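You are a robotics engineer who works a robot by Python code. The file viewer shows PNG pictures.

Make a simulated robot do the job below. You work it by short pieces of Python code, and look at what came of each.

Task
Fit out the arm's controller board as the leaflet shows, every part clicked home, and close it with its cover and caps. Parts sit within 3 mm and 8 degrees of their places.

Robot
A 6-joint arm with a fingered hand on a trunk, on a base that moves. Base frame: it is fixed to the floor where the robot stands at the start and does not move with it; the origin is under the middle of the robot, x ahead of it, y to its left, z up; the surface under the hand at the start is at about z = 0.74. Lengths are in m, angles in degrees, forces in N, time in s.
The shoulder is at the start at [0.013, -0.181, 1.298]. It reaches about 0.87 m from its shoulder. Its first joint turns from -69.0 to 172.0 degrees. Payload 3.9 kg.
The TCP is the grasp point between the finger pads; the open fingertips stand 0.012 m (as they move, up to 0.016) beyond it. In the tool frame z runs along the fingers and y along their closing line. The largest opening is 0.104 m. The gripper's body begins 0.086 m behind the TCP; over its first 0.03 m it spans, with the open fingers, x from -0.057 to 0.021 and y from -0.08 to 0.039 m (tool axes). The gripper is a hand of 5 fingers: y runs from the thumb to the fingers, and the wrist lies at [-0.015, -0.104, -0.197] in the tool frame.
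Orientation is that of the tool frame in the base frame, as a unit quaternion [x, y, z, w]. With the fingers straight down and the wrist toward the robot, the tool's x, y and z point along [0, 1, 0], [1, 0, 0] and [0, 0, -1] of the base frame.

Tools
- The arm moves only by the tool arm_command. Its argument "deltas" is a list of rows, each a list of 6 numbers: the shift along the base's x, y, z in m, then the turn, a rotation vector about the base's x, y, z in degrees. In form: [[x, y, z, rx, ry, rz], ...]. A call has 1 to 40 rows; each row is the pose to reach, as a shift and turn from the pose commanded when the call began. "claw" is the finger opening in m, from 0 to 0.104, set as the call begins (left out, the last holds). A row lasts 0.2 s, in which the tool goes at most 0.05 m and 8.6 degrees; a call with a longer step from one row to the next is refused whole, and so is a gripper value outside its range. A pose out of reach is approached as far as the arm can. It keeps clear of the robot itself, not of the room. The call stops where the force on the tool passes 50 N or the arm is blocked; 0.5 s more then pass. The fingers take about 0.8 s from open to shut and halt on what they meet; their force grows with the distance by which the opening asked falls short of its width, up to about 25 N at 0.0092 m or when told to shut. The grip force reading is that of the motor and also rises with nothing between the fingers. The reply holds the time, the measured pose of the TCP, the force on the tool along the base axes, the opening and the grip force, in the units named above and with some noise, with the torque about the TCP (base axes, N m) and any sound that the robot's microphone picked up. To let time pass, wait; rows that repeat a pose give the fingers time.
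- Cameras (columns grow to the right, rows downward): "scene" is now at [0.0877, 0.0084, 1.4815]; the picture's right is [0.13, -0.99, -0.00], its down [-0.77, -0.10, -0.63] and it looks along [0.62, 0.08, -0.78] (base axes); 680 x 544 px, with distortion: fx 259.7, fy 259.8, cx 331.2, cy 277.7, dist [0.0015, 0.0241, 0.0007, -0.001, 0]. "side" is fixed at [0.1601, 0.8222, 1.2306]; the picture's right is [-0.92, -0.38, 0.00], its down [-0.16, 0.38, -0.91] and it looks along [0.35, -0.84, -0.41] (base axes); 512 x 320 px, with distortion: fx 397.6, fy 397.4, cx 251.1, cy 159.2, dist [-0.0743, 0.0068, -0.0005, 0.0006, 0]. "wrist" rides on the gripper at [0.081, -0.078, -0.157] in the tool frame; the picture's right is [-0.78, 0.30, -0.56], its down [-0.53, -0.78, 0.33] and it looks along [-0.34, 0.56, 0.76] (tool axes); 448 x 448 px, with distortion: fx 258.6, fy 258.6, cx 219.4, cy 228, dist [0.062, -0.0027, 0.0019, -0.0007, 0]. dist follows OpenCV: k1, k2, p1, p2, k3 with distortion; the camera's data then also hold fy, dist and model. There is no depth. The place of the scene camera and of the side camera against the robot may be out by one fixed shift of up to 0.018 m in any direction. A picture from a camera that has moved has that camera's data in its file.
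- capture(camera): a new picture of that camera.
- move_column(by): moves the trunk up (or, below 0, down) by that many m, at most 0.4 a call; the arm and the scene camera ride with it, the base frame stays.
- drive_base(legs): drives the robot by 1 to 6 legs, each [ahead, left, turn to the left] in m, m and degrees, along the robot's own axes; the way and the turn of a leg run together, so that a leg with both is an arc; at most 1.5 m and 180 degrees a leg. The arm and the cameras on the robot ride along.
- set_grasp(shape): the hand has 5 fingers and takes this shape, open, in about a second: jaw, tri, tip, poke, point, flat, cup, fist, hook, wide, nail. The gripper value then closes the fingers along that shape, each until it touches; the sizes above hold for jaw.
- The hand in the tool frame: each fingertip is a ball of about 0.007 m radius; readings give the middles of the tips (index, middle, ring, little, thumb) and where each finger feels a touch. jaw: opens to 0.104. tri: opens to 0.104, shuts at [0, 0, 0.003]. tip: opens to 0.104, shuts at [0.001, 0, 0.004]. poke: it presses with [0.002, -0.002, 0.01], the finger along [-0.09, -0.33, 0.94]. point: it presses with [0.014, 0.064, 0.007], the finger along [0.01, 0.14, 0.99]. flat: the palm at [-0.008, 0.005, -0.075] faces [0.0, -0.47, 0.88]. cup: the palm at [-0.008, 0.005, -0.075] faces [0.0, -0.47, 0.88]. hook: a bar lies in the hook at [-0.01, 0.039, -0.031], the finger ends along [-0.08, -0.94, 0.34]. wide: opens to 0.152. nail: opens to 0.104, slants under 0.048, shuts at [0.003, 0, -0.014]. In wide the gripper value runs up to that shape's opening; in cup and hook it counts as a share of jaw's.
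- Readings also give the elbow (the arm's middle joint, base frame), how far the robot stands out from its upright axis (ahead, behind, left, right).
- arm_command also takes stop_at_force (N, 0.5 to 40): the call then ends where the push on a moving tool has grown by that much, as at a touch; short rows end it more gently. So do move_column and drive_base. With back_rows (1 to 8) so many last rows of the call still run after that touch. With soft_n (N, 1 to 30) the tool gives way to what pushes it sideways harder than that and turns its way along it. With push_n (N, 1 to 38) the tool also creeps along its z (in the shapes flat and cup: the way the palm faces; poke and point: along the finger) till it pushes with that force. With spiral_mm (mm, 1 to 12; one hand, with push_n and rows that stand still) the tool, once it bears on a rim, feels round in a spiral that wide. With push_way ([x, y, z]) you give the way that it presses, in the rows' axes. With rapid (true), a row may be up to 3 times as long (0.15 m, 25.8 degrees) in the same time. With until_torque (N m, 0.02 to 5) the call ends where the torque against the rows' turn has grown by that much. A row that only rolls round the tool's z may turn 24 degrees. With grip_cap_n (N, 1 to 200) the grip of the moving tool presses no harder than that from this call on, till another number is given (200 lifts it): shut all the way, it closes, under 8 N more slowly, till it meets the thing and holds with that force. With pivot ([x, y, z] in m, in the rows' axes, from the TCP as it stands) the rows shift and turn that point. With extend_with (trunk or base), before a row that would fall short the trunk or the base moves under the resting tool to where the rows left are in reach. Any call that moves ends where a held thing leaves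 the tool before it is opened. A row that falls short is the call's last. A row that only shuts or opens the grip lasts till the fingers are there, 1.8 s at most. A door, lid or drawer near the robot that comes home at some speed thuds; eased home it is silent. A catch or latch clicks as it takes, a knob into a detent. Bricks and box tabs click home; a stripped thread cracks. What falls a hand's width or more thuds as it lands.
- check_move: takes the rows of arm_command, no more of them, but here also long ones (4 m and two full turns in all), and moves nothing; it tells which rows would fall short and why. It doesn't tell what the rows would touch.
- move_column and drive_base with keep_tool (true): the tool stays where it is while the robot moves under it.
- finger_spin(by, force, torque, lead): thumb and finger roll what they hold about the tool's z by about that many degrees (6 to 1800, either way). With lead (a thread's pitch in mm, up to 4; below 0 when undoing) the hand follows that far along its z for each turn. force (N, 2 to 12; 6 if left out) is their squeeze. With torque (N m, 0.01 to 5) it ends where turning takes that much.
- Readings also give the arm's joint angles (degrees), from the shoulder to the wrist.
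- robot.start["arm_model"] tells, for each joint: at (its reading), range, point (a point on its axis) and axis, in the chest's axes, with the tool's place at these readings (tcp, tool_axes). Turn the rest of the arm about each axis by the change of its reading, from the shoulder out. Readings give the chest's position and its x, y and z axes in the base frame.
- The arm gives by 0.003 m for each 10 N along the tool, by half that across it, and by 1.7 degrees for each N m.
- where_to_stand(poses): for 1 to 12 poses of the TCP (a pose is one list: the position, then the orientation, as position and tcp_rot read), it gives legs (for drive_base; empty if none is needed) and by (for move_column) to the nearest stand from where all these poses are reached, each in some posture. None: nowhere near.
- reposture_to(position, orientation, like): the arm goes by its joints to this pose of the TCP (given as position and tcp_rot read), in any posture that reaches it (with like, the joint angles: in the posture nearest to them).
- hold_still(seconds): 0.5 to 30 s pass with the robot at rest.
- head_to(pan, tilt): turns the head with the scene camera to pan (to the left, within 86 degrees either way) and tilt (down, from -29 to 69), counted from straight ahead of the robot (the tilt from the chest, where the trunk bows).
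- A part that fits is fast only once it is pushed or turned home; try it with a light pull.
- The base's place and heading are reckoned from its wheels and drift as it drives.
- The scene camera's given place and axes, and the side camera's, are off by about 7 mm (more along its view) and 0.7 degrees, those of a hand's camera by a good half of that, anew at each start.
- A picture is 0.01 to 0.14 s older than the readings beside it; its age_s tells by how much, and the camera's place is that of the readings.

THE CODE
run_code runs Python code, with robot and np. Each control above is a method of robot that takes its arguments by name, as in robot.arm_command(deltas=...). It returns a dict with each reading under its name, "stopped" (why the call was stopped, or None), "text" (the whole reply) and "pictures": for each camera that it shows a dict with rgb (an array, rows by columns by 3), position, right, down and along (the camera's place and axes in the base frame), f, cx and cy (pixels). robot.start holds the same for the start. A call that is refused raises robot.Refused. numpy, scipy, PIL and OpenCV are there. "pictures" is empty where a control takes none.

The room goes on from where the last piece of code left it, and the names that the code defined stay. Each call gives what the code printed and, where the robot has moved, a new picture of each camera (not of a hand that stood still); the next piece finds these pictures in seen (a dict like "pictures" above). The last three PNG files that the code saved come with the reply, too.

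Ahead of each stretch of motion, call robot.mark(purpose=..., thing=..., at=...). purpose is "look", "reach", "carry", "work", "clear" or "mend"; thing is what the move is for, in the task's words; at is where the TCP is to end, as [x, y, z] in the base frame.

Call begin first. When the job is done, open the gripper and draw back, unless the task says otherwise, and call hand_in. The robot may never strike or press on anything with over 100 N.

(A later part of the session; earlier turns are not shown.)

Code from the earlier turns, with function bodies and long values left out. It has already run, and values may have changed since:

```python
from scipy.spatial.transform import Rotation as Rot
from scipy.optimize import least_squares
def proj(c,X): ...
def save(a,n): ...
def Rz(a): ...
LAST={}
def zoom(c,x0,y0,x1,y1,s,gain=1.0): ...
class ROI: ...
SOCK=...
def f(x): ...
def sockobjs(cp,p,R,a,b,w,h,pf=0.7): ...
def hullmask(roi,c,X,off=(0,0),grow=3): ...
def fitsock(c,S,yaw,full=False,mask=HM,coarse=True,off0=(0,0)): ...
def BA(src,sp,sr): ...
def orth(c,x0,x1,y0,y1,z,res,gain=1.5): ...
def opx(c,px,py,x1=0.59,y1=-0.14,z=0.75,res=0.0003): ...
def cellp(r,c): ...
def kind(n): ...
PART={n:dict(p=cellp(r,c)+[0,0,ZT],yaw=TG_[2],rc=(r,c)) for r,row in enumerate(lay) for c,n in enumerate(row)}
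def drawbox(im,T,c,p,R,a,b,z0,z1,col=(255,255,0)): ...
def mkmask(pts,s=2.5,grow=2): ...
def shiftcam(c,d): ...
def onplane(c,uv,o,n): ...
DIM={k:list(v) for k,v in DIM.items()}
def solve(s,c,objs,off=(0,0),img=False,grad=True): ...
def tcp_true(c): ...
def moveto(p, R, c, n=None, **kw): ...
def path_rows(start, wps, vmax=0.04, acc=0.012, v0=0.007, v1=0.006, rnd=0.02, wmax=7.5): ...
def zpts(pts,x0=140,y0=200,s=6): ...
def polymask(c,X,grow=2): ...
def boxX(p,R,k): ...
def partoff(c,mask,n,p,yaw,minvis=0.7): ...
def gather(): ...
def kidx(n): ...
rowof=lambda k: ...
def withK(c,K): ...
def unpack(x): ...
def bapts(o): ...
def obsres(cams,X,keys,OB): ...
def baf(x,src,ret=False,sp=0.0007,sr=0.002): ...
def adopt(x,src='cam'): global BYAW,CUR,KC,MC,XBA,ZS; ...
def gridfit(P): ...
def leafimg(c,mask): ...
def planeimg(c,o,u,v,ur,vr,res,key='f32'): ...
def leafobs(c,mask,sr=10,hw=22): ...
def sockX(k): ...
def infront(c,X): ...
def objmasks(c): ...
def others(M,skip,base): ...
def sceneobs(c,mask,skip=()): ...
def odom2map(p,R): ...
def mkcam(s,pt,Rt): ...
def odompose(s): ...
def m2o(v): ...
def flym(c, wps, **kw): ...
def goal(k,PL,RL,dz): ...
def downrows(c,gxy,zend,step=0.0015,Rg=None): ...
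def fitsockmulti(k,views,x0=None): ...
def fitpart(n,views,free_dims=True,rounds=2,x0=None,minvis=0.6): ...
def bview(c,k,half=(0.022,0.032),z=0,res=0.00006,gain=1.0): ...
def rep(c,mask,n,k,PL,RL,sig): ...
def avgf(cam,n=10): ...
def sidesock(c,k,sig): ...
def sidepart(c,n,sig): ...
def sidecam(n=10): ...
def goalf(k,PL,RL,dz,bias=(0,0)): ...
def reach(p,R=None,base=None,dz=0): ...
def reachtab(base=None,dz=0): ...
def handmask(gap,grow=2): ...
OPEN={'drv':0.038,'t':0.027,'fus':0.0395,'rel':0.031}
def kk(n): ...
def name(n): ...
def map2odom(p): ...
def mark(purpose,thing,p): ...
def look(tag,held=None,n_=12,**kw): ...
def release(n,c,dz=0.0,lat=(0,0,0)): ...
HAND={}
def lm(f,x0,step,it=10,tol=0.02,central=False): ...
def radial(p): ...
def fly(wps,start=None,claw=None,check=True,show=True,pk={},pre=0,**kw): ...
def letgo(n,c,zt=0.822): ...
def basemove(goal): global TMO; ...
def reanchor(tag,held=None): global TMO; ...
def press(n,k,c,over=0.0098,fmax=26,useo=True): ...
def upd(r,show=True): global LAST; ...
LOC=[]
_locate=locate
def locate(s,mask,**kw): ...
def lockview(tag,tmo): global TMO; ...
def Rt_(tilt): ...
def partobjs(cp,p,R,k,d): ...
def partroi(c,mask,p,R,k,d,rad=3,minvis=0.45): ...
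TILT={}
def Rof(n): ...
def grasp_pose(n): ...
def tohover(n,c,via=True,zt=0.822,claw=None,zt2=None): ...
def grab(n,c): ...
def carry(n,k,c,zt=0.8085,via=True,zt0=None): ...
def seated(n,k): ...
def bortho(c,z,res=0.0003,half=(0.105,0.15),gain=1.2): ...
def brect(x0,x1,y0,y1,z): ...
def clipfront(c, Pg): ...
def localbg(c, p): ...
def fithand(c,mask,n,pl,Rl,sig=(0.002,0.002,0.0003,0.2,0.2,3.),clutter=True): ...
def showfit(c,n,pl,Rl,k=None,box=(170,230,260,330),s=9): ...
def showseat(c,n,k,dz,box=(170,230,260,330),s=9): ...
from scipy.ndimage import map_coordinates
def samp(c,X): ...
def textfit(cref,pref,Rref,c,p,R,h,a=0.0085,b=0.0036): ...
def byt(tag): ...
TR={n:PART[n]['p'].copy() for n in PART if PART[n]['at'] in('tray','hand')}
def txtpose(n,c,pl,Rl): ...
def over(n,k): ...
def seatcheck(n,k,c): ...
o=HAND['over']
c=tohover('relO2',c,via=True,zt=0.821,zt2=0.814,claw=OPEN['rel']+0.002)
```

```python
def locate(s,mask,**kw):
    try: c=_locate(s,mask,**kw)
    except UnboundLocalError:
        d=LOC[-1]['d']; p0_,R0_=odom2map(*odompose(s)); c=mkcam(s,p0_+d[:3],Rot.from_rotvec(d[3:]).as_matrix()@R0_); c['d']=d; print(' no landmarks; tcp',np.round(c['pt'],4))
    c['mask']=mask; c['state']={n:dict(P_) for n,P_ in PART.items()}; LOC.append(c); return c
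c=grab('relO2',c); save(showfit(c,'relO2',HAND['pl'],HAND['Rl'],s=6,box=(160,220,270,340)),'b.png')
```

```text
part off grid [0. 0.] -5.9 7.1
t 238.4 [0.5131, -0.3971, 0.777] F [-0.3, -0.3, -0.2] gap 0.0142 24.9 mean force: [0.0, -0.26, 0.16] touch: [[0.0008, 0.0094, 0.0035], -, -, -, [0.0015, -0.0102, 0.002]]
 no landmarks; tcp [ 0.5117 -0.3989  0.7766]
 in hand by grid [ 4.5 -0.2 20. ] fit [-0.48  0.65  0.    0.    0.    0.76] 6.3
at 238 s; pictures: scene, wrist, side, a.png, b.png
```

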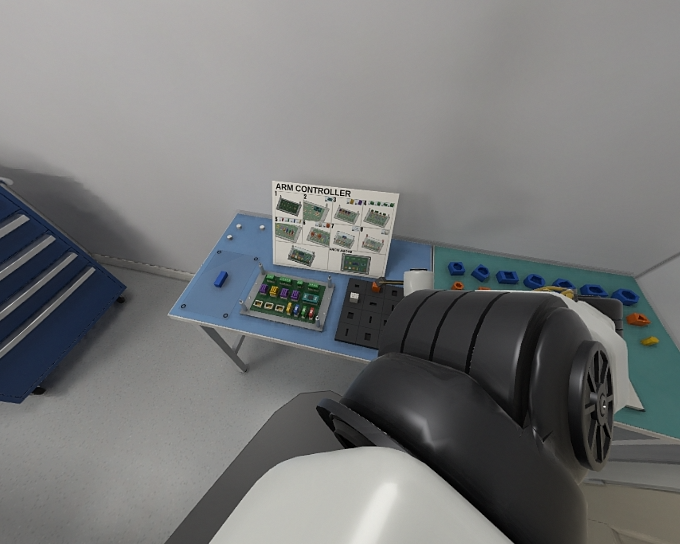

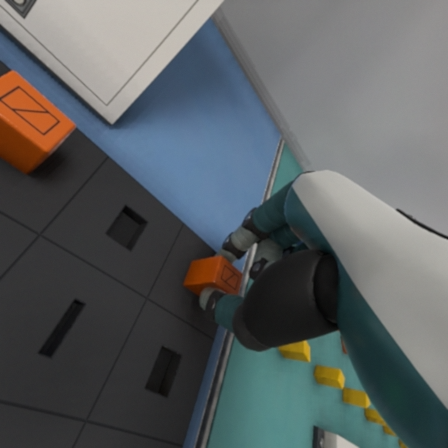

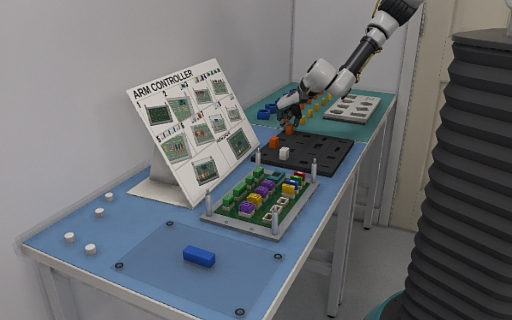

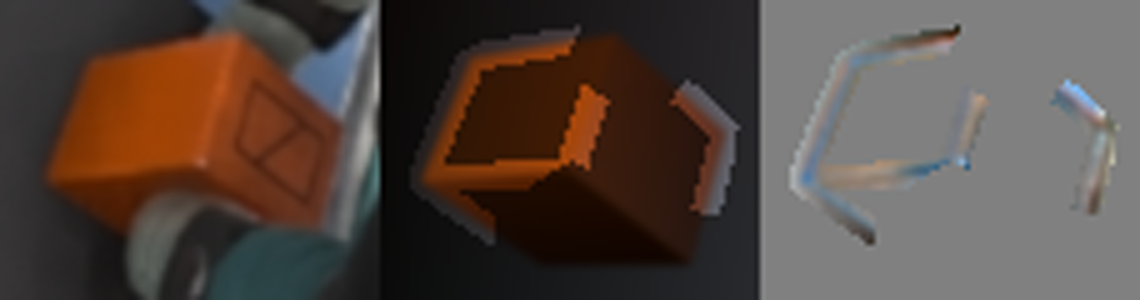

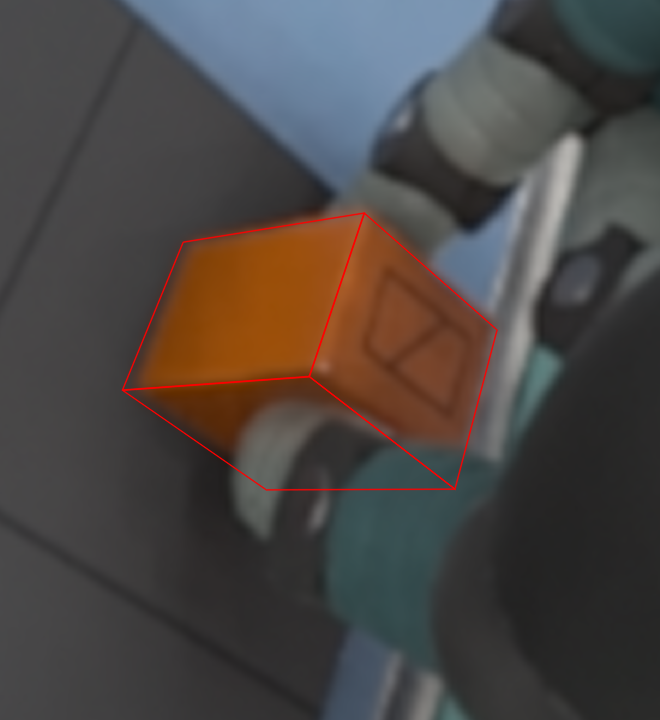

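```python
c=carry('relO2','r3',c,zt=0.805,zt0=0.797); o=HAND['over']; save(showfit(c,'relO2',o[0],o[1],'r3',s=6,box=(150,220,270,340)),'a.png')
```

```text
t 243.0 [0.4074, 0.0464, 0.7979] F [-0.2, -0.1, -0.1] gap 0.0137 24.9 touch: [[0.0008, 0.0102, 0.0032], -, -, -, [0.0013, -0.0097, 0.0035]]
 loc relO2 over tcp [0.4082 0.0451 0.7986] rot [-14.79   2.11  -0.42] corr [-0.4  0.3  0.2] [-0.11  0.02 -0.02] nL 53 eL 0.08 nS 7 eS 0.22
  hand fit [ 0.52  0.2   0.    1.8   1.29 -1.33] 6.05 | foot-socket [1.15 0.91 7.96] [ 1.43  2.04 -1.16]
at 243 s; pictures: scene, wrist, side, b.png, a.png
```

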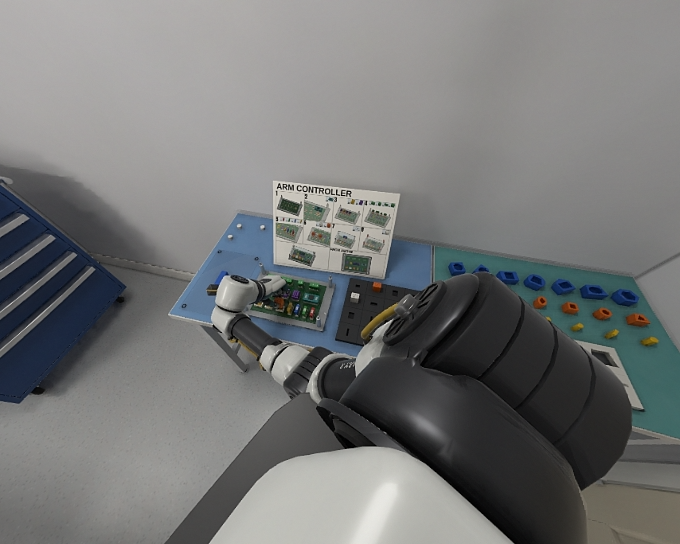

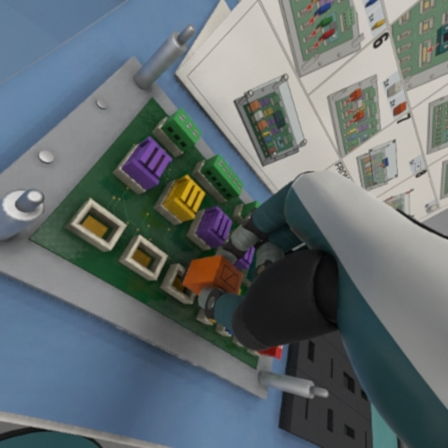

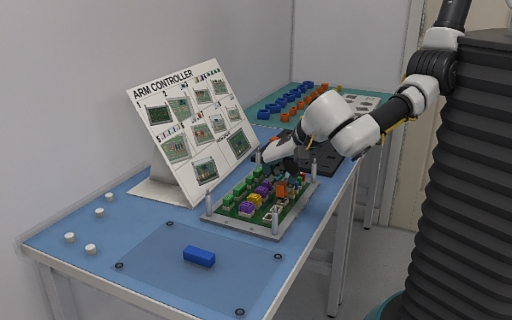

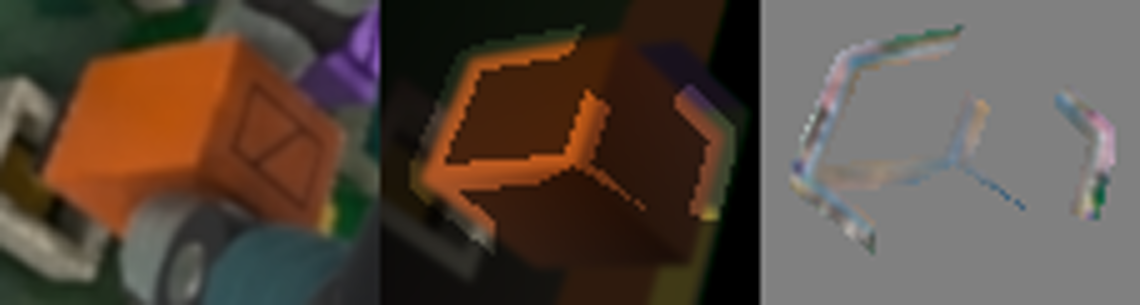

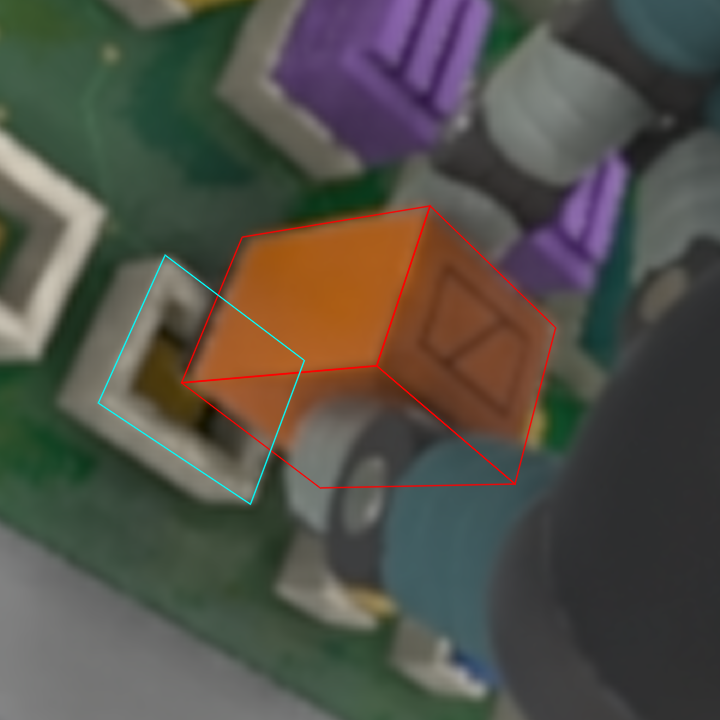

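```python
c=press('relO2','r3',c); print(HAND['ok'])
```

```text
t 246.8 [0.4064, 0.0468, 0.785] F [-0.6, 2.3, 4.3] gap 0.0148 25.3 touch: [[0.0015, 0.01, 0.0046], -, -, -, [0.0, -0.0097, 0.0022]]
 loc relO2 pressed tcp [0.4068 0.045  0.7862] rot [-16.48  -0.04   0.28] corr [-0.5  0.2 -0.2] [-0.09  0.12  0.04] nL 56 eL 0.1 nS 7 eS 0.21
 hand vs plan [0.6 0.5 1.5] seat (np.float64(0.14), np.float32(7.6))
False
at 247 s; pictures: scene, wrist, side, c.png
```

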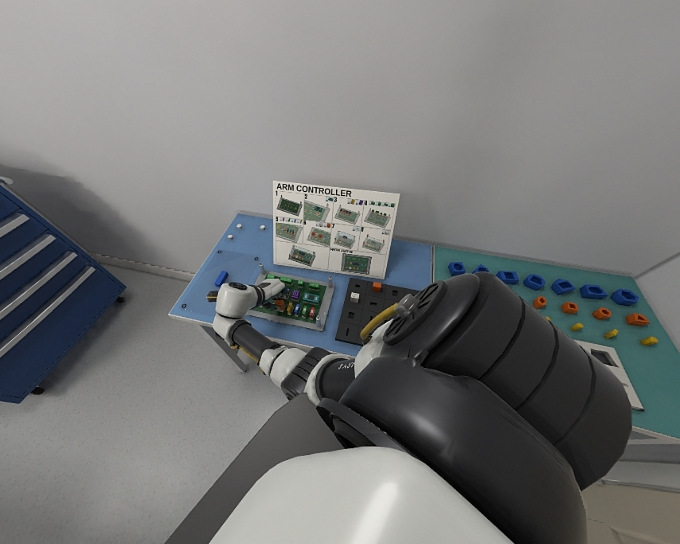

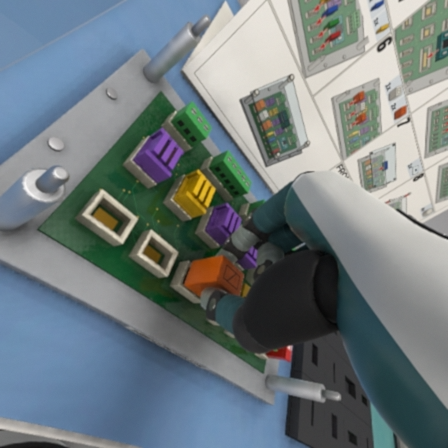

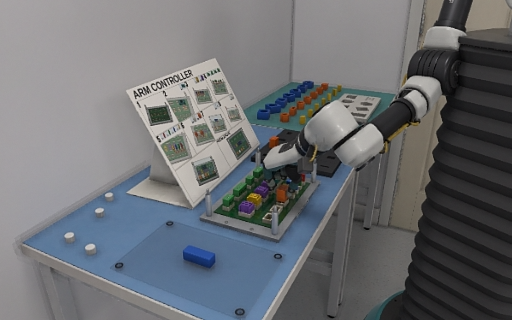

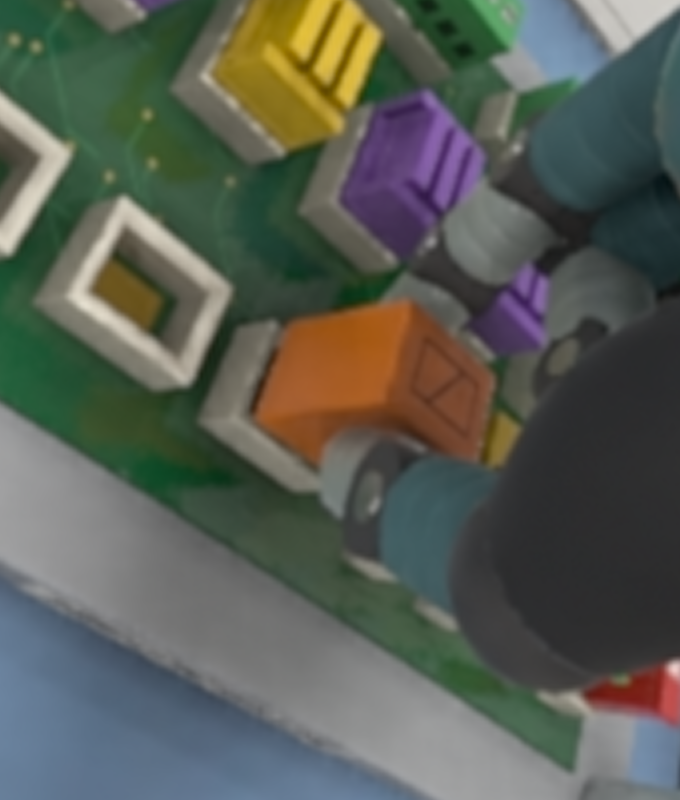

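```python
print(LAST['text'])
o=rep(c,handmask(LAST['finger_gap']),'relO2','r3',HAND['over'][0],HAND['over'][1],(0.002,0.002,0.001,4,4,4.))
save(np.hstack([showfit(c,'relO2',o[0],o[1],'r3',s=7,box=(150,220,270,340)),showseat(c,'relO2','r3',0,s=7,box=(150,220,270,340))]),'a.png')
print(np.round(o[0]*1000,2),np.round(HAND['over'][0]*1000,2))
sc=sidecam(); im,T=zoom(sc,255,160,315,215,14,1.3); d=DIM['rel']; drawbox(im,T,sc,SOCK['r3']['p'],Rz(BYAW),d[0],d[1],0,d[2],(0,255,0)); save(im,'b.png')
```

```text
t: 246.8
position: [0.4064, 0.0468, 0.785]
tcp_rot: [0.733, 0.665, -0.095, 0.106]
force: [-0.6, 2.3, 4.3]
wrist_torque: [0.06, 0.03, -0.04]
finger_gap: 0.0148
gripper_force: 25.3
shape: tip
fingertips: [[0.0007, 0.0128, 0.0039], [-0.0083, -0.0034, -0.0583], [-0.0252, -0.0046, -0.0662], [-0.0372, -0.0057, -0.0711], [-0.0001, -0.0151, 0.0029]]
touch: [[0.0015, 0.01, 0.0046], -, -, -, [0.0, -0.0097, 0.0022]]
joint angles: [18.6, -4.5, 0.0, 56.6, -47.4, -76.2, 71.9]
elbow: [0.119, -0.1397, 1.0411]
joints allow a turn about the tool's z of: [40.0, -140.0]
trunk travel left (down, up): [-0.449, 0.008]
robot x, y, heading: [-0.0903, -0.1786, 58.0]
stands out: [0.511, 0.321, 0.284, 0.34]
chest position: [-0.105, -0.2046, 1.3442]
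chest axes: [[0.5271, 0.8498, -0.0007], [-0.8498, 0.5271, 0.0015], [0.0017, -0.0002, 1.0]]
head pan, tilt: [-50.0, 54.1]
  hand fit [-1.55  1.67  3.26  2.34  4.45 -0.94] 5.25 | foot-socket [-2.78  2.26 -1.1 ] [ 1.83  4.52 -1.11]
[ 6.92 -3.72 15.65] [ 5.87 -0.72 19.57]
at 247 s; pictures: a.png, b.png
```

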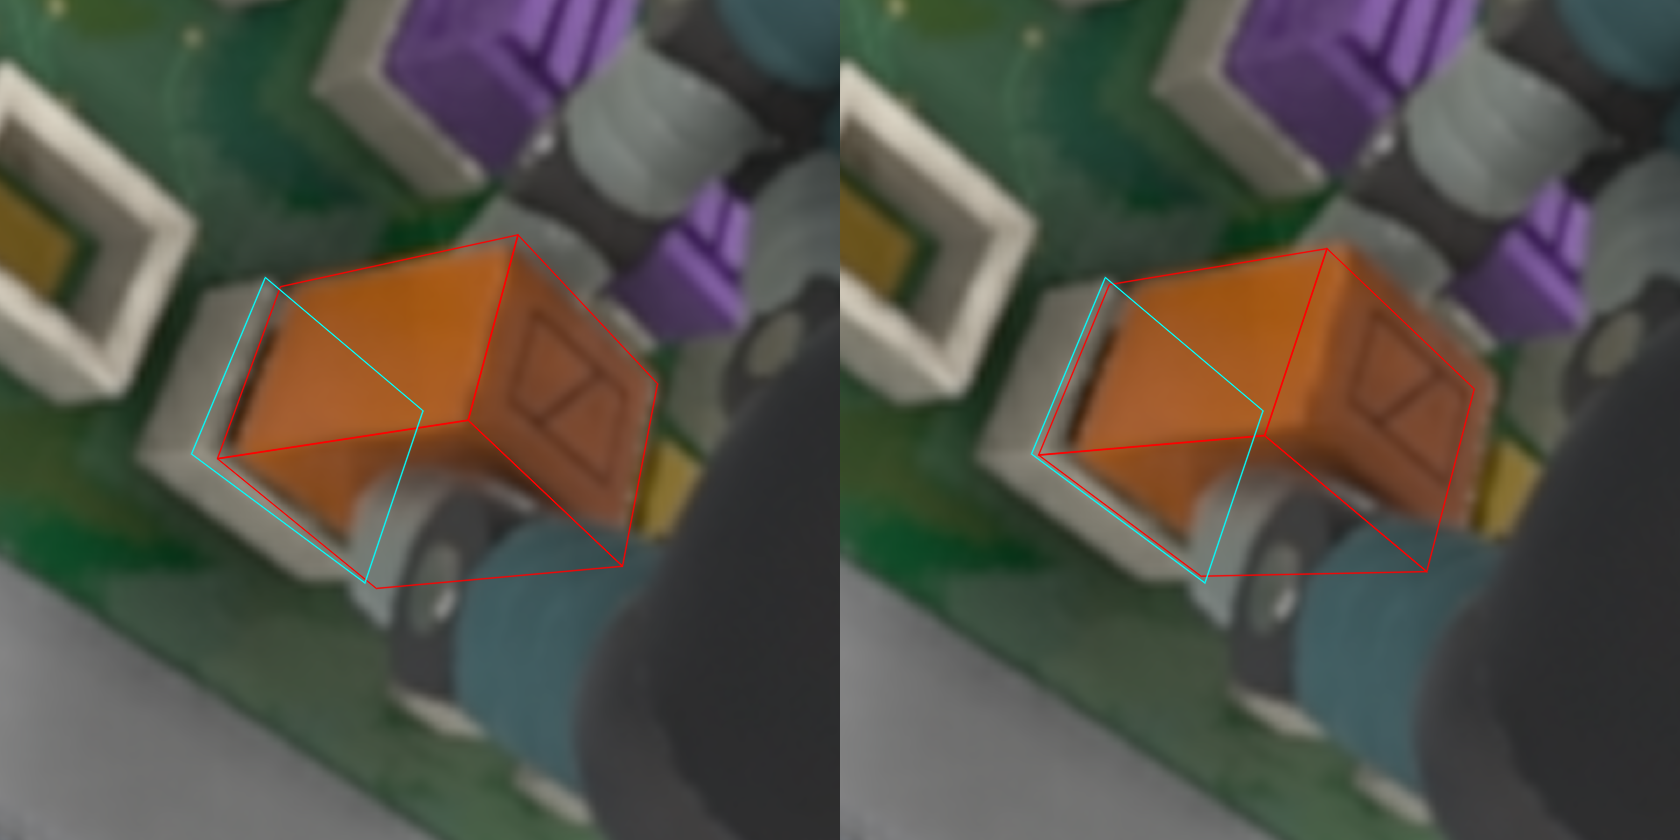

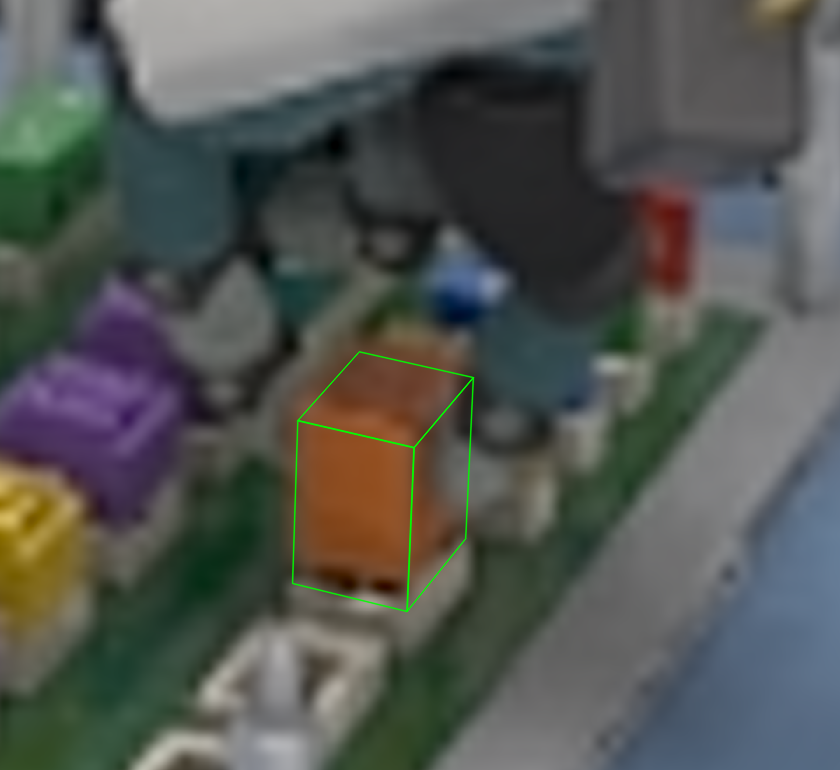

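```python
r=robot.capture(camera='wrist'); print([k for k in r])
```

```text
['stopped', 'text', 'taken', 'pictures']
at 247 s; pictures: none, as the robot has not moved
```

```python
def edgepts(c,p,R,d,edges,mask,col,n_=9,z0=None):
    # sub-pixel outline offsets along model edges
    z0=d[3] if z0 is None else z0; out=[]; cen=proj(c,p+R@[0,0,d[2]/2])
    im=c['f32']; O=col(im)
    for a,b in edges:
        A=np.array([a[0]*d[0]/2,a[1]*d[1]/2,d[2] if a[2] else z0]); B=np.array([b[0]*d[0]/2,b[1]*d[1]/2,d[2] if b[2] else z0])
        for t in np.linspace(0.15,0.85,n_):
            L=A+(B-A)*t; uv=proj(c,p+R@L); tg=proj(c,p+R@(L+(B-A)*0.02))-uv; nr=np.array([tg[1],-tg[0]]); nr/=np.linalg.norm(nr)
            if nr@(uv-cen)<0: nr=-nr
            if mask is not None and mask[int(round(uv[1])),int(round(uv[0]))]: continue
            s=np.linspace(-3.5,3.5,29); v=map_coordinates(O,[uv[1]+s*nr[1],uv[0]+s*nr[0]],order=1); lo,hi=v[-4:].mean(),v[:4].mean()
            if hi-lo<15: continue
            off=((v-lo)/(hi-lo)).clip(-0.2,1.2).mean()*7.25-3.625; out.append((L,uv+off*nr,nr,off,(a,b)))
    return out
orange=lambda im:im[...,0]-0.5*im[...,1]-0.5*im[...,2]
ED=[((1,1,0),(-1,1,0)),((1,1,0),(1,1,1)),((1,1,1),(1,-1,1)),((1,-1,1),(-1,-1,1)),((-1,1,0),(-1,-1,0))]
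d=DIM['rel']; hv=byt('relO2 hover'); cl=byt('relO2 closed'); ov=byt('relO2 over')
def offs(cc,p,R,m):
    E=edgepts(cc,p,R,d,ED,m,orange); return [ (np.round(np.mean([e[3] for e in E if e[4]==k]),2),sum(e[4]==k for e in E)) if any(e[4]==k for e in E) else None for k in ED]
print('hover',offs(hv,TR['relO2'],Rz(-5.85),None))
print('closed',offs(cl,cl['pt']+cl['Rt']@HAND['pl'],cl['Rt']@HAND['Rl'],None))
print('over',offs(ov,ov['pt']+ov['Rt']@HAND['pl'],ov['Rt']@HAND['Rl'],None))
print('pressed',offs(c,c['pt']+c['Rt']@HAND['pl'],c['Rt']@HAND['Rl'],None))
for cc in (cl,ov,c):
    x,e=textfit(hv,TR['relO2'],Rz(-5.85),cc,cc['pt']+cc['Rt']@HAND['pl'],cc['Rt']@HAND['Rl'],d[2],a=0.007,b=0.010); print(cc['tag'],np.round(x*[1e3,1e3,1],2),round(e,2))
print(np.round(Rz(-BYAW)@(c['pt']+c['Rt']@HAND['pl']-SOCK['r3']['p'])*1000,2),np.round(np.degrees(Rot.from_matrix(Rz(-BYAW)@c['Rt']@HAND['Rl']).as_rotvec()),2))
```

```text
hover [(np.float32(0.04), 9), (np.float32(-0.18), 9), (np.float32(0.42), 9), (np.float32(-0.38), 9), (np.float32(-0.45), 9)]
closed [(np.float32(-0.2), 9), (np.float32(0.05), 9), (np.float32(0.62), 9), (np.float32(-0.12), 8), (np.float32(-0.56), 7)]
over [(np.float32(0.3), 9), (np.float32(0.66), 9), (np.float32(0.72), 9), (np.float32(0.8), 8), (np.float32(-0.6), 7)]
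pressed [(np.float32(-0.83), 9), (np.float32(0.06), 9), (np.float32(1.53), 9), (np.float32(0.76), 5), (np.float32(-0.63), 7)]
relO2 closed [ 0.89 -0.57  0.04] 0.41
relO2 over [ 0.86  0.18 -2.38] 0.89
relO2 pressed [ 1.99 -1.69 -2.38] 0.92
[ 0.75 -0.81  1.47] [-1.72 -1.61  1.13]
at 247 s; pictures: none, as the robot has not moved
```

```python
bias={k:v[0] for k,v in zip(ED,offs(hv,TR['relO2'],Rz(-5.85),None))}
def edgefit(cc,p,R,col=orange,foot=None,sig=(0.003,0.003,0.001,5,5,5),bias=bias):
    x=np.zeros(6); piv=p+R@[0,0,0.02]
    def pose(x):
        Q=Rot.from_rotvec(np.radians(x[3:])).as_matrix(); return piv+x[:3]+Q@(p-piv),Q@R
    for it in range(3):
        E=edgepts(cc,*pose(x),d,ED,None,col); L=np.array([e[0] for e in E]); U=np.array([e[1] for e in E]); N=np.array([e[2] for e in E]); B=np.array([bias[e[4]] for e in E])
        def f(x):
            P_,R_=pose(x); r=(((U-proj(cc,P_+L@R_.T))*N).sum(1)-B)/0.5
            ex=[] if foot is None else (P_+R_@[0,0,-0.004]-foot)[:2]/0.0003
            return np.r_[r,x/np.array(sig),ex]
        x=least_squares(f,x,x_scale=[1e-3]*3+[1]*3,loss='soft_l1').x
    return pose(x),x,np.sqrt(np.mean(f(x)[:len(E)]**2))*0.5
for cc,ft,sg in ((cl,None,(0.003,0.003,0.0001,5,5,5)),(ov,None,(0.003,0.003,0.0001,5,5,5)),(c,None,(0.003,0.003,0.001,5,5,5)),(c,SOCK['r3']['p'],(0.003,0.003,0.003,5,5,5))):
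    (P_,R_),x,e=edgefit(cc,cc['pt']+cc['Rt']@HAND['pl'],cc['Rt']@HAND['Rl'],foot=ft,sig=sg)
    print(cc['tag'],np.round(x*[1e3,1e3,1e3,1,1,1],2),round(e,2),'origin-socket',np.round(Rz(-BYAW)@(P_-SOCK['r3']['p'])*1000,2),'rot',np.round(np.degrees(Rot.from_matrix(Rz(-BYAW)@R_).as_rotvec()),2))
save(showfit(c,'relO2',c['Rt'].T@(P_-c['pt']),c['Rt'].T@R_,'r3',s=7,box=(150,220,270,340)),'a.png')
```

```text
relO2 closed [ 0.22 -0.08  0.01 -1.09  0.63 -0.7 ] 0.15 origin-socket [ 149.25 -431.79   -8.12] rot [-1.15  0.52 -0.02]
relO2 over [ 0.39  0.16  0.05  0.13  0.77 -1.53] 0.7 origin-socket [ 1.39  0.21 13.95] rot [-0.17  1.35 -1.38]
relO2 pressed [ 0.2   0.15  1.17 -1.07  2.13 -1.24] 0.15 origin-socket [ 0.21 -1.09  2.65] rot [-2.99  0.43 -0.05]
relO2 pressed [-0.28  0.78  1.95 -0.15  1.55 -0.75] 0.19 origin-socket [-0.15 -0.18  3.41] rot [-2.02 -0.07  0.41]
at 247 s; pictures: a.png
```

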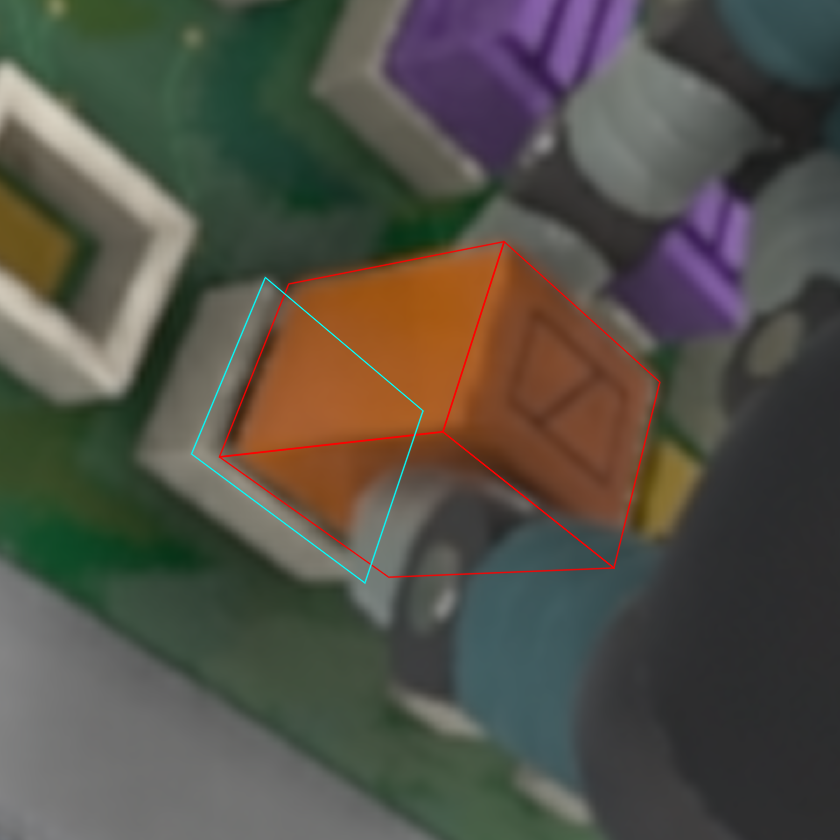

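```python
mark('work','relay',c['pt']-[0,0,0.0034])
rows=[]
for i,z in enumerate(np.linspace(0.001,0.010,7)):
    rows.append([-0.10*z,0.0002+0.08*z,-float(z),min(1.6,0.8*(i+1)),0,0])
rows+=[rows[-1]]*2
rows=[list(map(float,r_)) for r_ in rows]
r=upd(robot.arm_command(deltas=rows,stop_at_force=24)); print(r['fingertips'],r['wrist_torque'])
c=look('relO2 load',held='relO2',skip=['relO2'])
(P_,R_),x,e=edgefit(c,c['pt']+c['Rt']@HAND['pl']+[0,0,0.005],c['Rt']@HAND['Rl'],foot=SOCK['r3']['p'],sig=(0.003,0.003,0.004,5,5,5))
print(np.round(x*[1e3,1e3,1e3,1,1,1],2),round(e,2),'origin-socket',np.round(Rz(-BYAW)@(P_-SOCK['r3']['p'])*1000,2),'rot',np.round(np.degrees(Rot.from_matrix(Rz(-BYAW)@R_).as_rotvec()),2))
save(showseat(c,'relO2','r3',0,s=7,box=(150,220,270,340)),'a.png')
```

```text
t 248.7 [0.4069, 0.0474, 0.7822] F [-4.0, -1.1, 17.7] gap 0.0153 25.0 mean force: [-3.36, -0.66, 16.85] touch: [[0.0001, 0.0105, 0.0034], -, -, -, [-0.0002, -0.0108, 0.0019]] heard: snap
[[0.0007, 0.0128, 0.0039], [-0.0083, -0.0034, -0.0583], [-0.0252, -0.0046, -0.0662], [-0.0372, -0.0057, -0.0711], [-0.0011, -0.0153, 0.0022]] [-0.01, -0.01, -0.04]
 loc relO2 load tcp [0.4065 0.046  0.7823] rot [-14.8   -0.51   0.13] corr [-0.9  0.2 -0.4] [-0.05  0.08 -0.02] nL 53 eL 0.1 nS 6 eS 0.19
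[-0.44 -0.31 -2.01 -1.59  0.64  0.01] 0.27 origin-socket [-0.11 -0.19  0.6 ] rot [-1.64 -1.45  1.06]
at 249 s; pictures: scene, wrist, side, a.png
```

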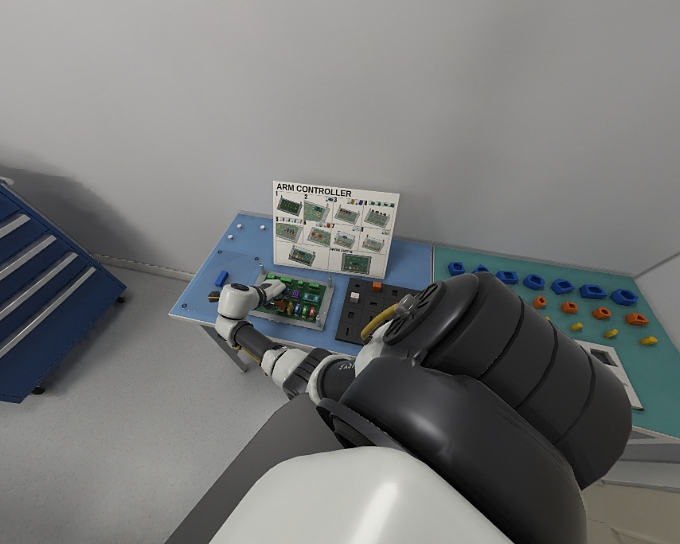

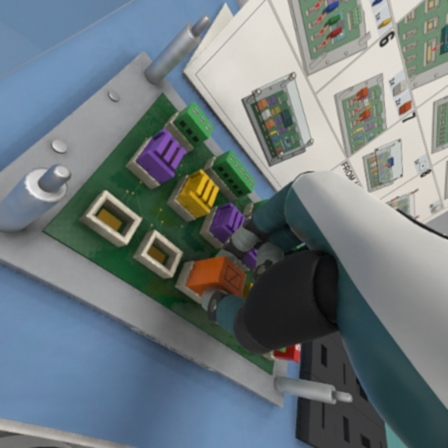

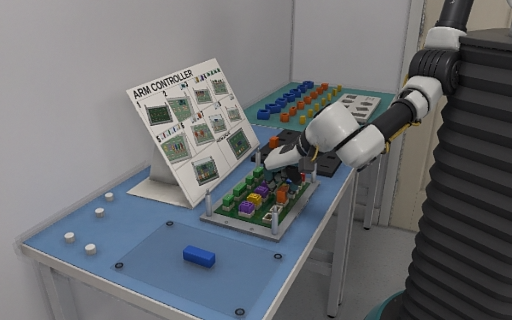

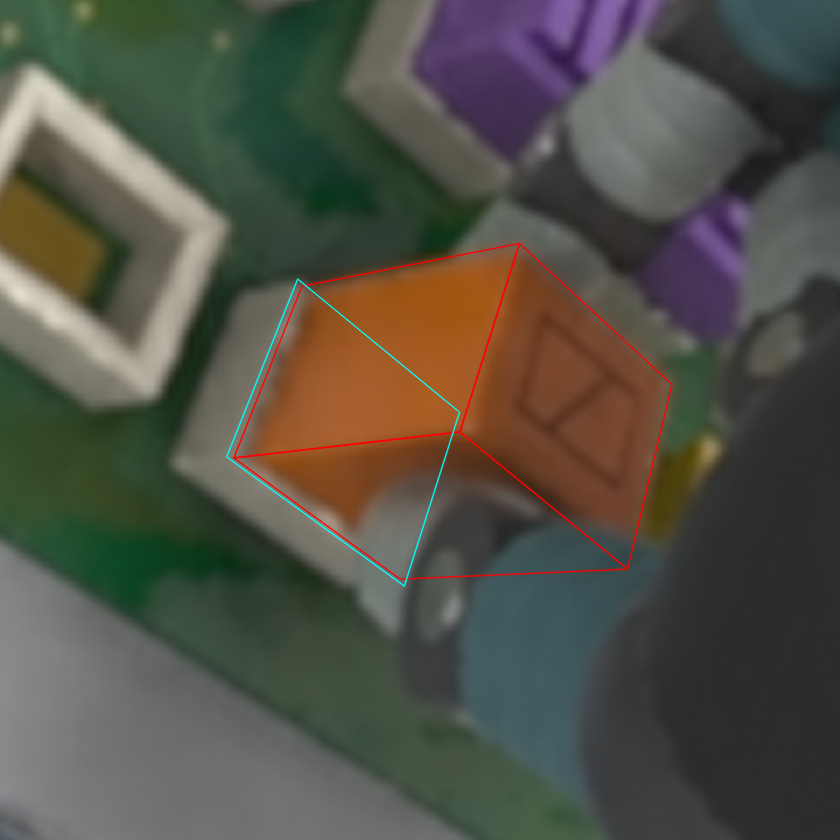

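```python
seated('relO2','r3')
mark('clear','relay',[c['pt'][0],c['pt'][1],0.826])
r=upd(robot.arm_command(deltas=[[0.0002,-0.0003,0.004,0,0,0],[0.0005,-0.0007,0.0075,0,0,0]]))
c=look('relO2 eased',held='relO2',skip=['relO2'])
if abs(r['force'][2])<5:
    letgo('relO2',c); c=tohover('relW',c,via=True,zt=0.824,zt2=0.820)
```

```text
t 249.5 [0.4058, 0.0474, 0.7837] F [-0.1, 0.9, 4.9] gap 0.0146 24.8 touch: [[0.0007, 0.0105, 0.0042], -, -, -, [0.0007, -0.0102, 0.0015]]
 loc relO2 eased tcp [0.4064 0.0454 0.7834] rot [-14.88  -0.21   0.26] corr [-0.2  0.1 -0.3] [-0.09  0.06  0.04] nL 52 eL 0.09 nS 7 eS 0.2
t 254.4 [0.4721, -0.1965, 0.8018] F [-0.6, 0.8, 0.2] gap 0.0307 0.0
 loc relW hover tcp [ 0.4708 -0.1965  0.8023] rot [-0.07 -0.15 -0.05] corr [-1.8  1.2 -0.1] [-0.11 -0.01 -0.07] nL 30 eL 0.06 nS 1 eS 0.42
 to go [  1.2   0.1 -25.2]
at 254 s; pictures: scene, wrist, side
```

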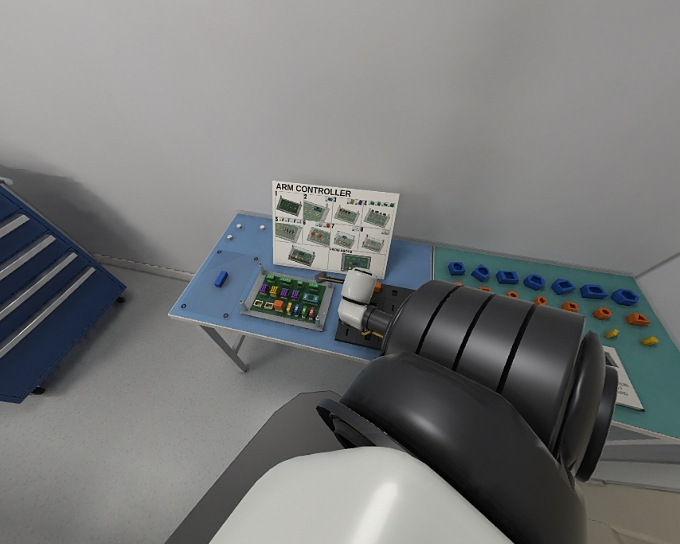

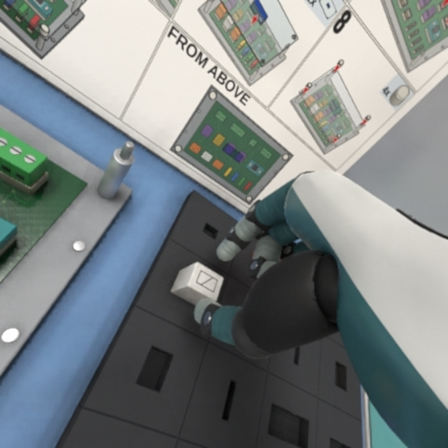

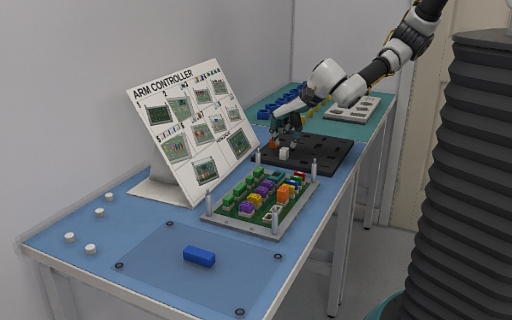

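```python
c=grab('relW',c); save(showfit(c,'relW',HAND['pl'],HAND['Rl'],s=6,box=(160,220,270,340)),'b.png')
```

```text
part off grid [-0.  -0.3] -5.8 4.5
t 257.0 [0.4715, -0.1959, 0.7772] F [-0.4, 0.0, 0.1] gap 0.0131 25.2 mean force: [-0.3, -0.19, -0.04] touch: [[0.0001, 0.0119, 0.0034], -, -, -, [-0.0002, -0.0089, 0.0034]]
 loc relW closed tcp [ 0.4719 -0.1965  0.778 ] rot [-0.08 -0.04 -0.  ] corr [-0.9  0.6  0.7] [-0.13 -0.02  0.02] nL 24 eL 0.07 nS 0 eS None
 in hand by grid [ 0.4 -0.1 21.9] fit [ 1.6  -1.47  0.    0.    0.    0.74] 6.0
at 257 s; pictures: scene, wrist, side, a.png, b.png
```

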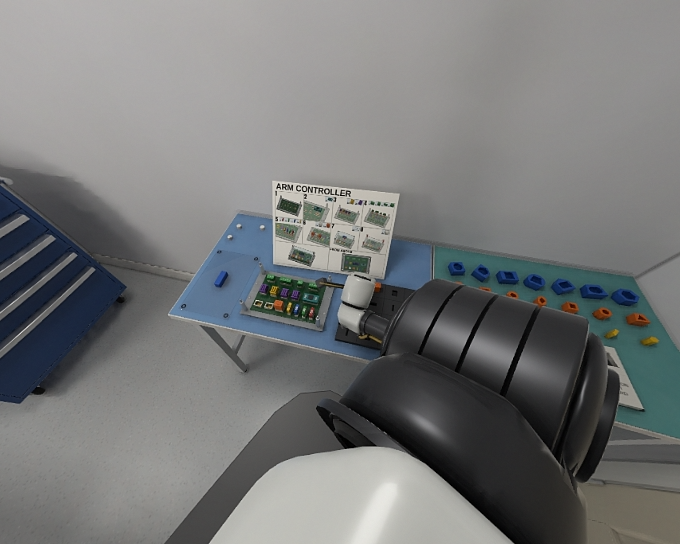

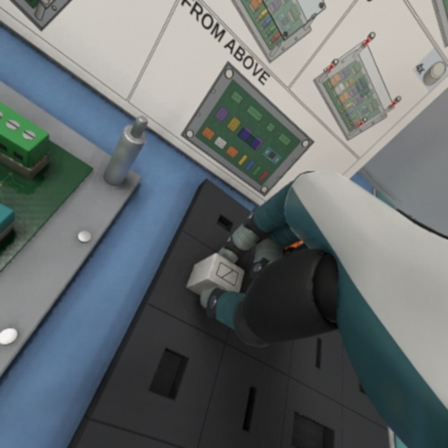

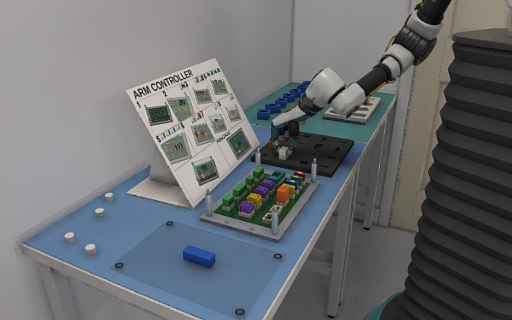

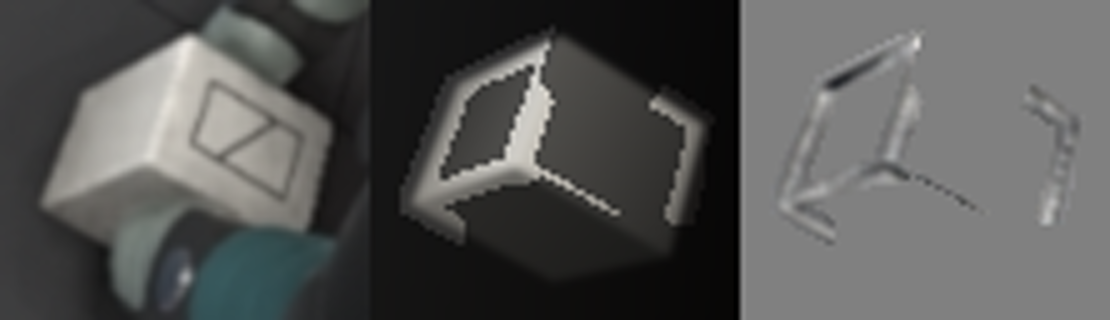

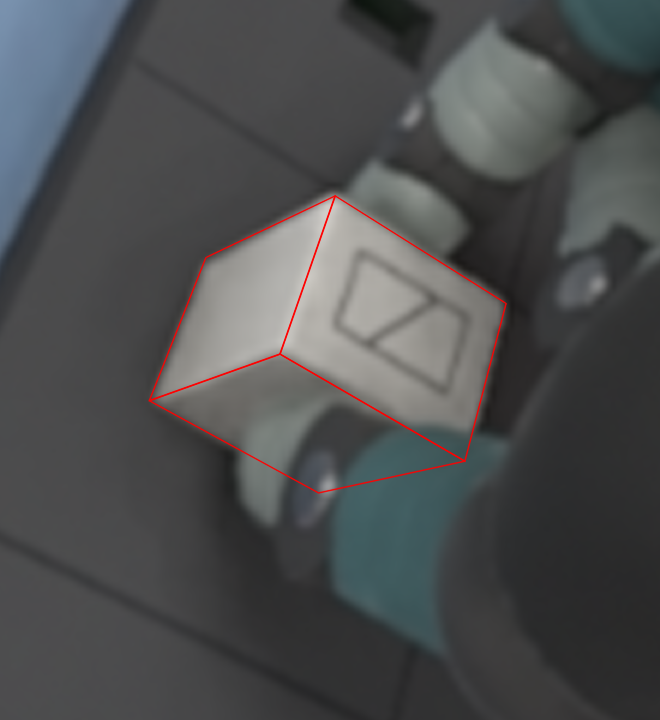

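```python
c=carry('relW','r2',c,zt=0.810,zt0=0.803); o=HAND['over']; save(showfit(c,'relW',o[0],o[1],'r2',s=6,box=(150,220,270,340)),'a.png')
print(np.round(Rz(-BYAW)@(c['pt']+c['Rt']@HAND['pl']+[0,0,-0.006]-SOCK['r2']['p'])*1000,2))
```

```text
t 260.8 [0.4084, 0.0851, 0.7985] F [0.7, 0.1, -0.3] gap 0.0131 24.7 touch: [[-0.0007, 0.0113, 0.0044], -, -, -, [0.0004, -0.0095, 0.003]]
 loc relW over tcp [0.4089 0.0837 0.7998] rot [-0.13  0.4  -0.45] corr [-0.5  0.6  0.4] [-0.12 -0.   -0.08] nL 47 eL 0.07 nS 5 eS 0.36
  hand fit [-0.17 -0.06  0.    1.31  2.7  -1.1 ] 6.2 | foot-socket [-0.78 -0.08  7.53] [ 0.95  3.25 -0.87]
[ 0.67 -0.43  7.59]
at 261 s; pictures: scene, wrist, side, b.png, a.png
```

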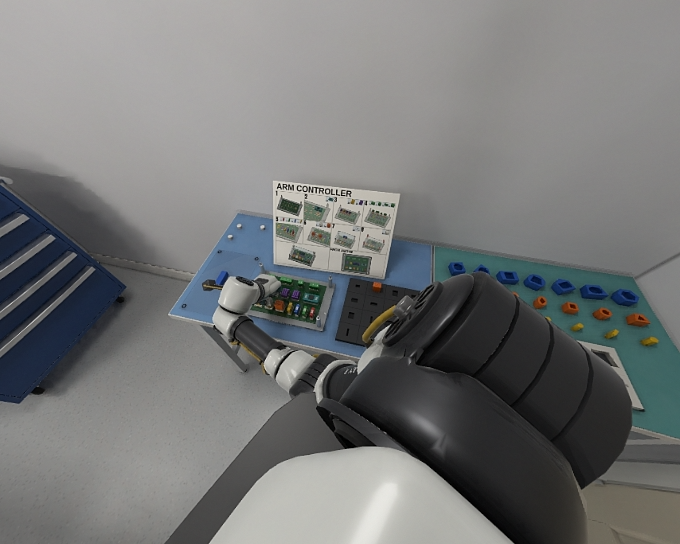

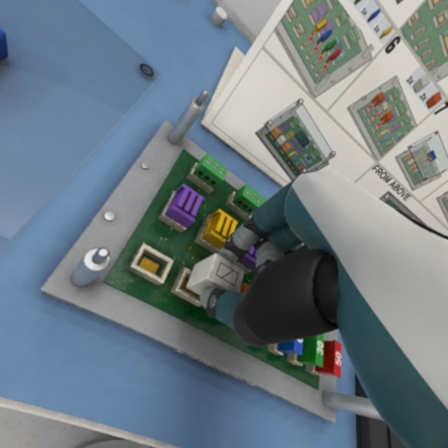

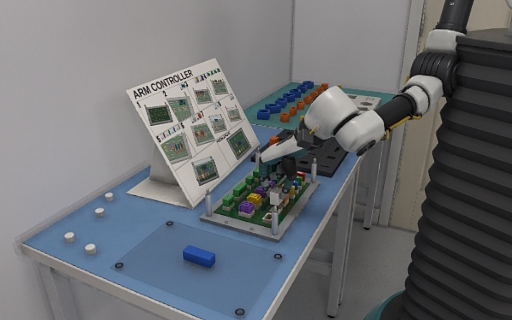

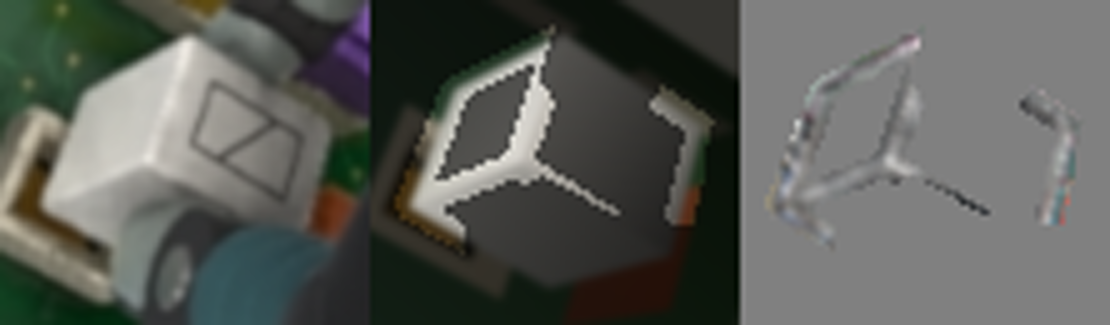

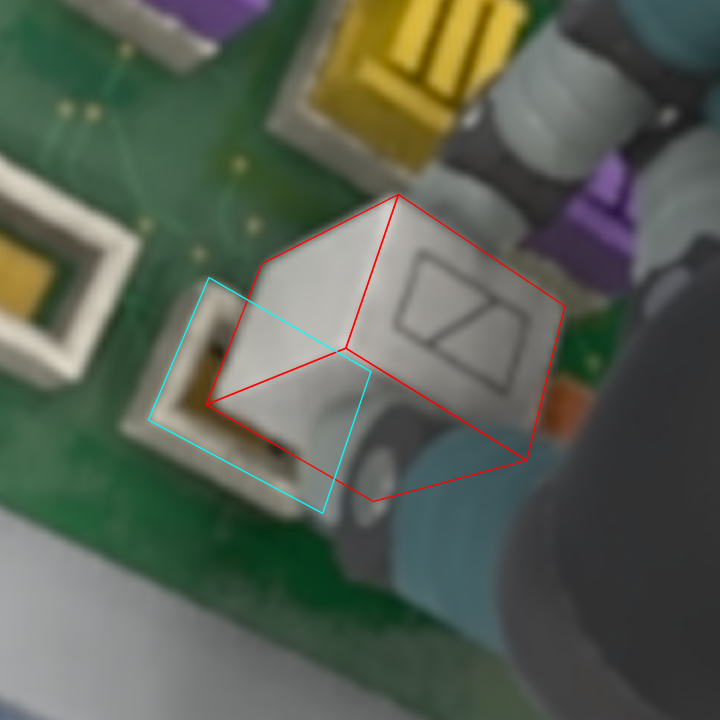

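```python
def blend(w):
    o=HAND['over']; pl=HAND['pl']+(o[0]-HAND['pl'])*w; Rl=Rot.from_rotvec(Rot.from_matrix(o[1]@HAND['Rl'].T).as_rotvec()*w).as_matrix()@HAND['Rl']; HAND['over']=(pl,Rl)+tuple(o[2:])
blend(0.55)
_rad0=radial
def radial(p):
    u=_rad0(p)+np.array([1.0,-0.35,0]); return 1.1*u/np.linalg.norm(u)
print(radial(SOCK['r2']['p']))
c=press('relW','r2',c,over=0.012,fmax=30); print(HAND['ok'])
save(showseat(c,'relW','r2',0,s=6,box=(150,220,270,340)),'c.png')
```

```text
[1.0754 0.2314 0.    ]
t 264.6 [0.4085, 0.0844, 0.7844] F [1.0, 0.5, -0.2] gap 0.013 25.4 touch: [[-0.0004, 0.0112, 0.0038], -, -, -, [-0.0001, -0.0083, 0.0028]] heard: snap
 loc relW pressed tcp [0.4082 0.0837 0.7853] rot [-0.69 -1.68 -0.25] corr [-1.2  0.8  0.5] [-0.15  0.18 -0.04] nL 47 eL 0.07 nS 3 eS 0.33
 hand vs plan [-0.1 -0.1 -0.9] seat (np.float64(0.25), np.float32(6.9))
True
at 265 s; pictures: scene, wrist, side, c.png
```

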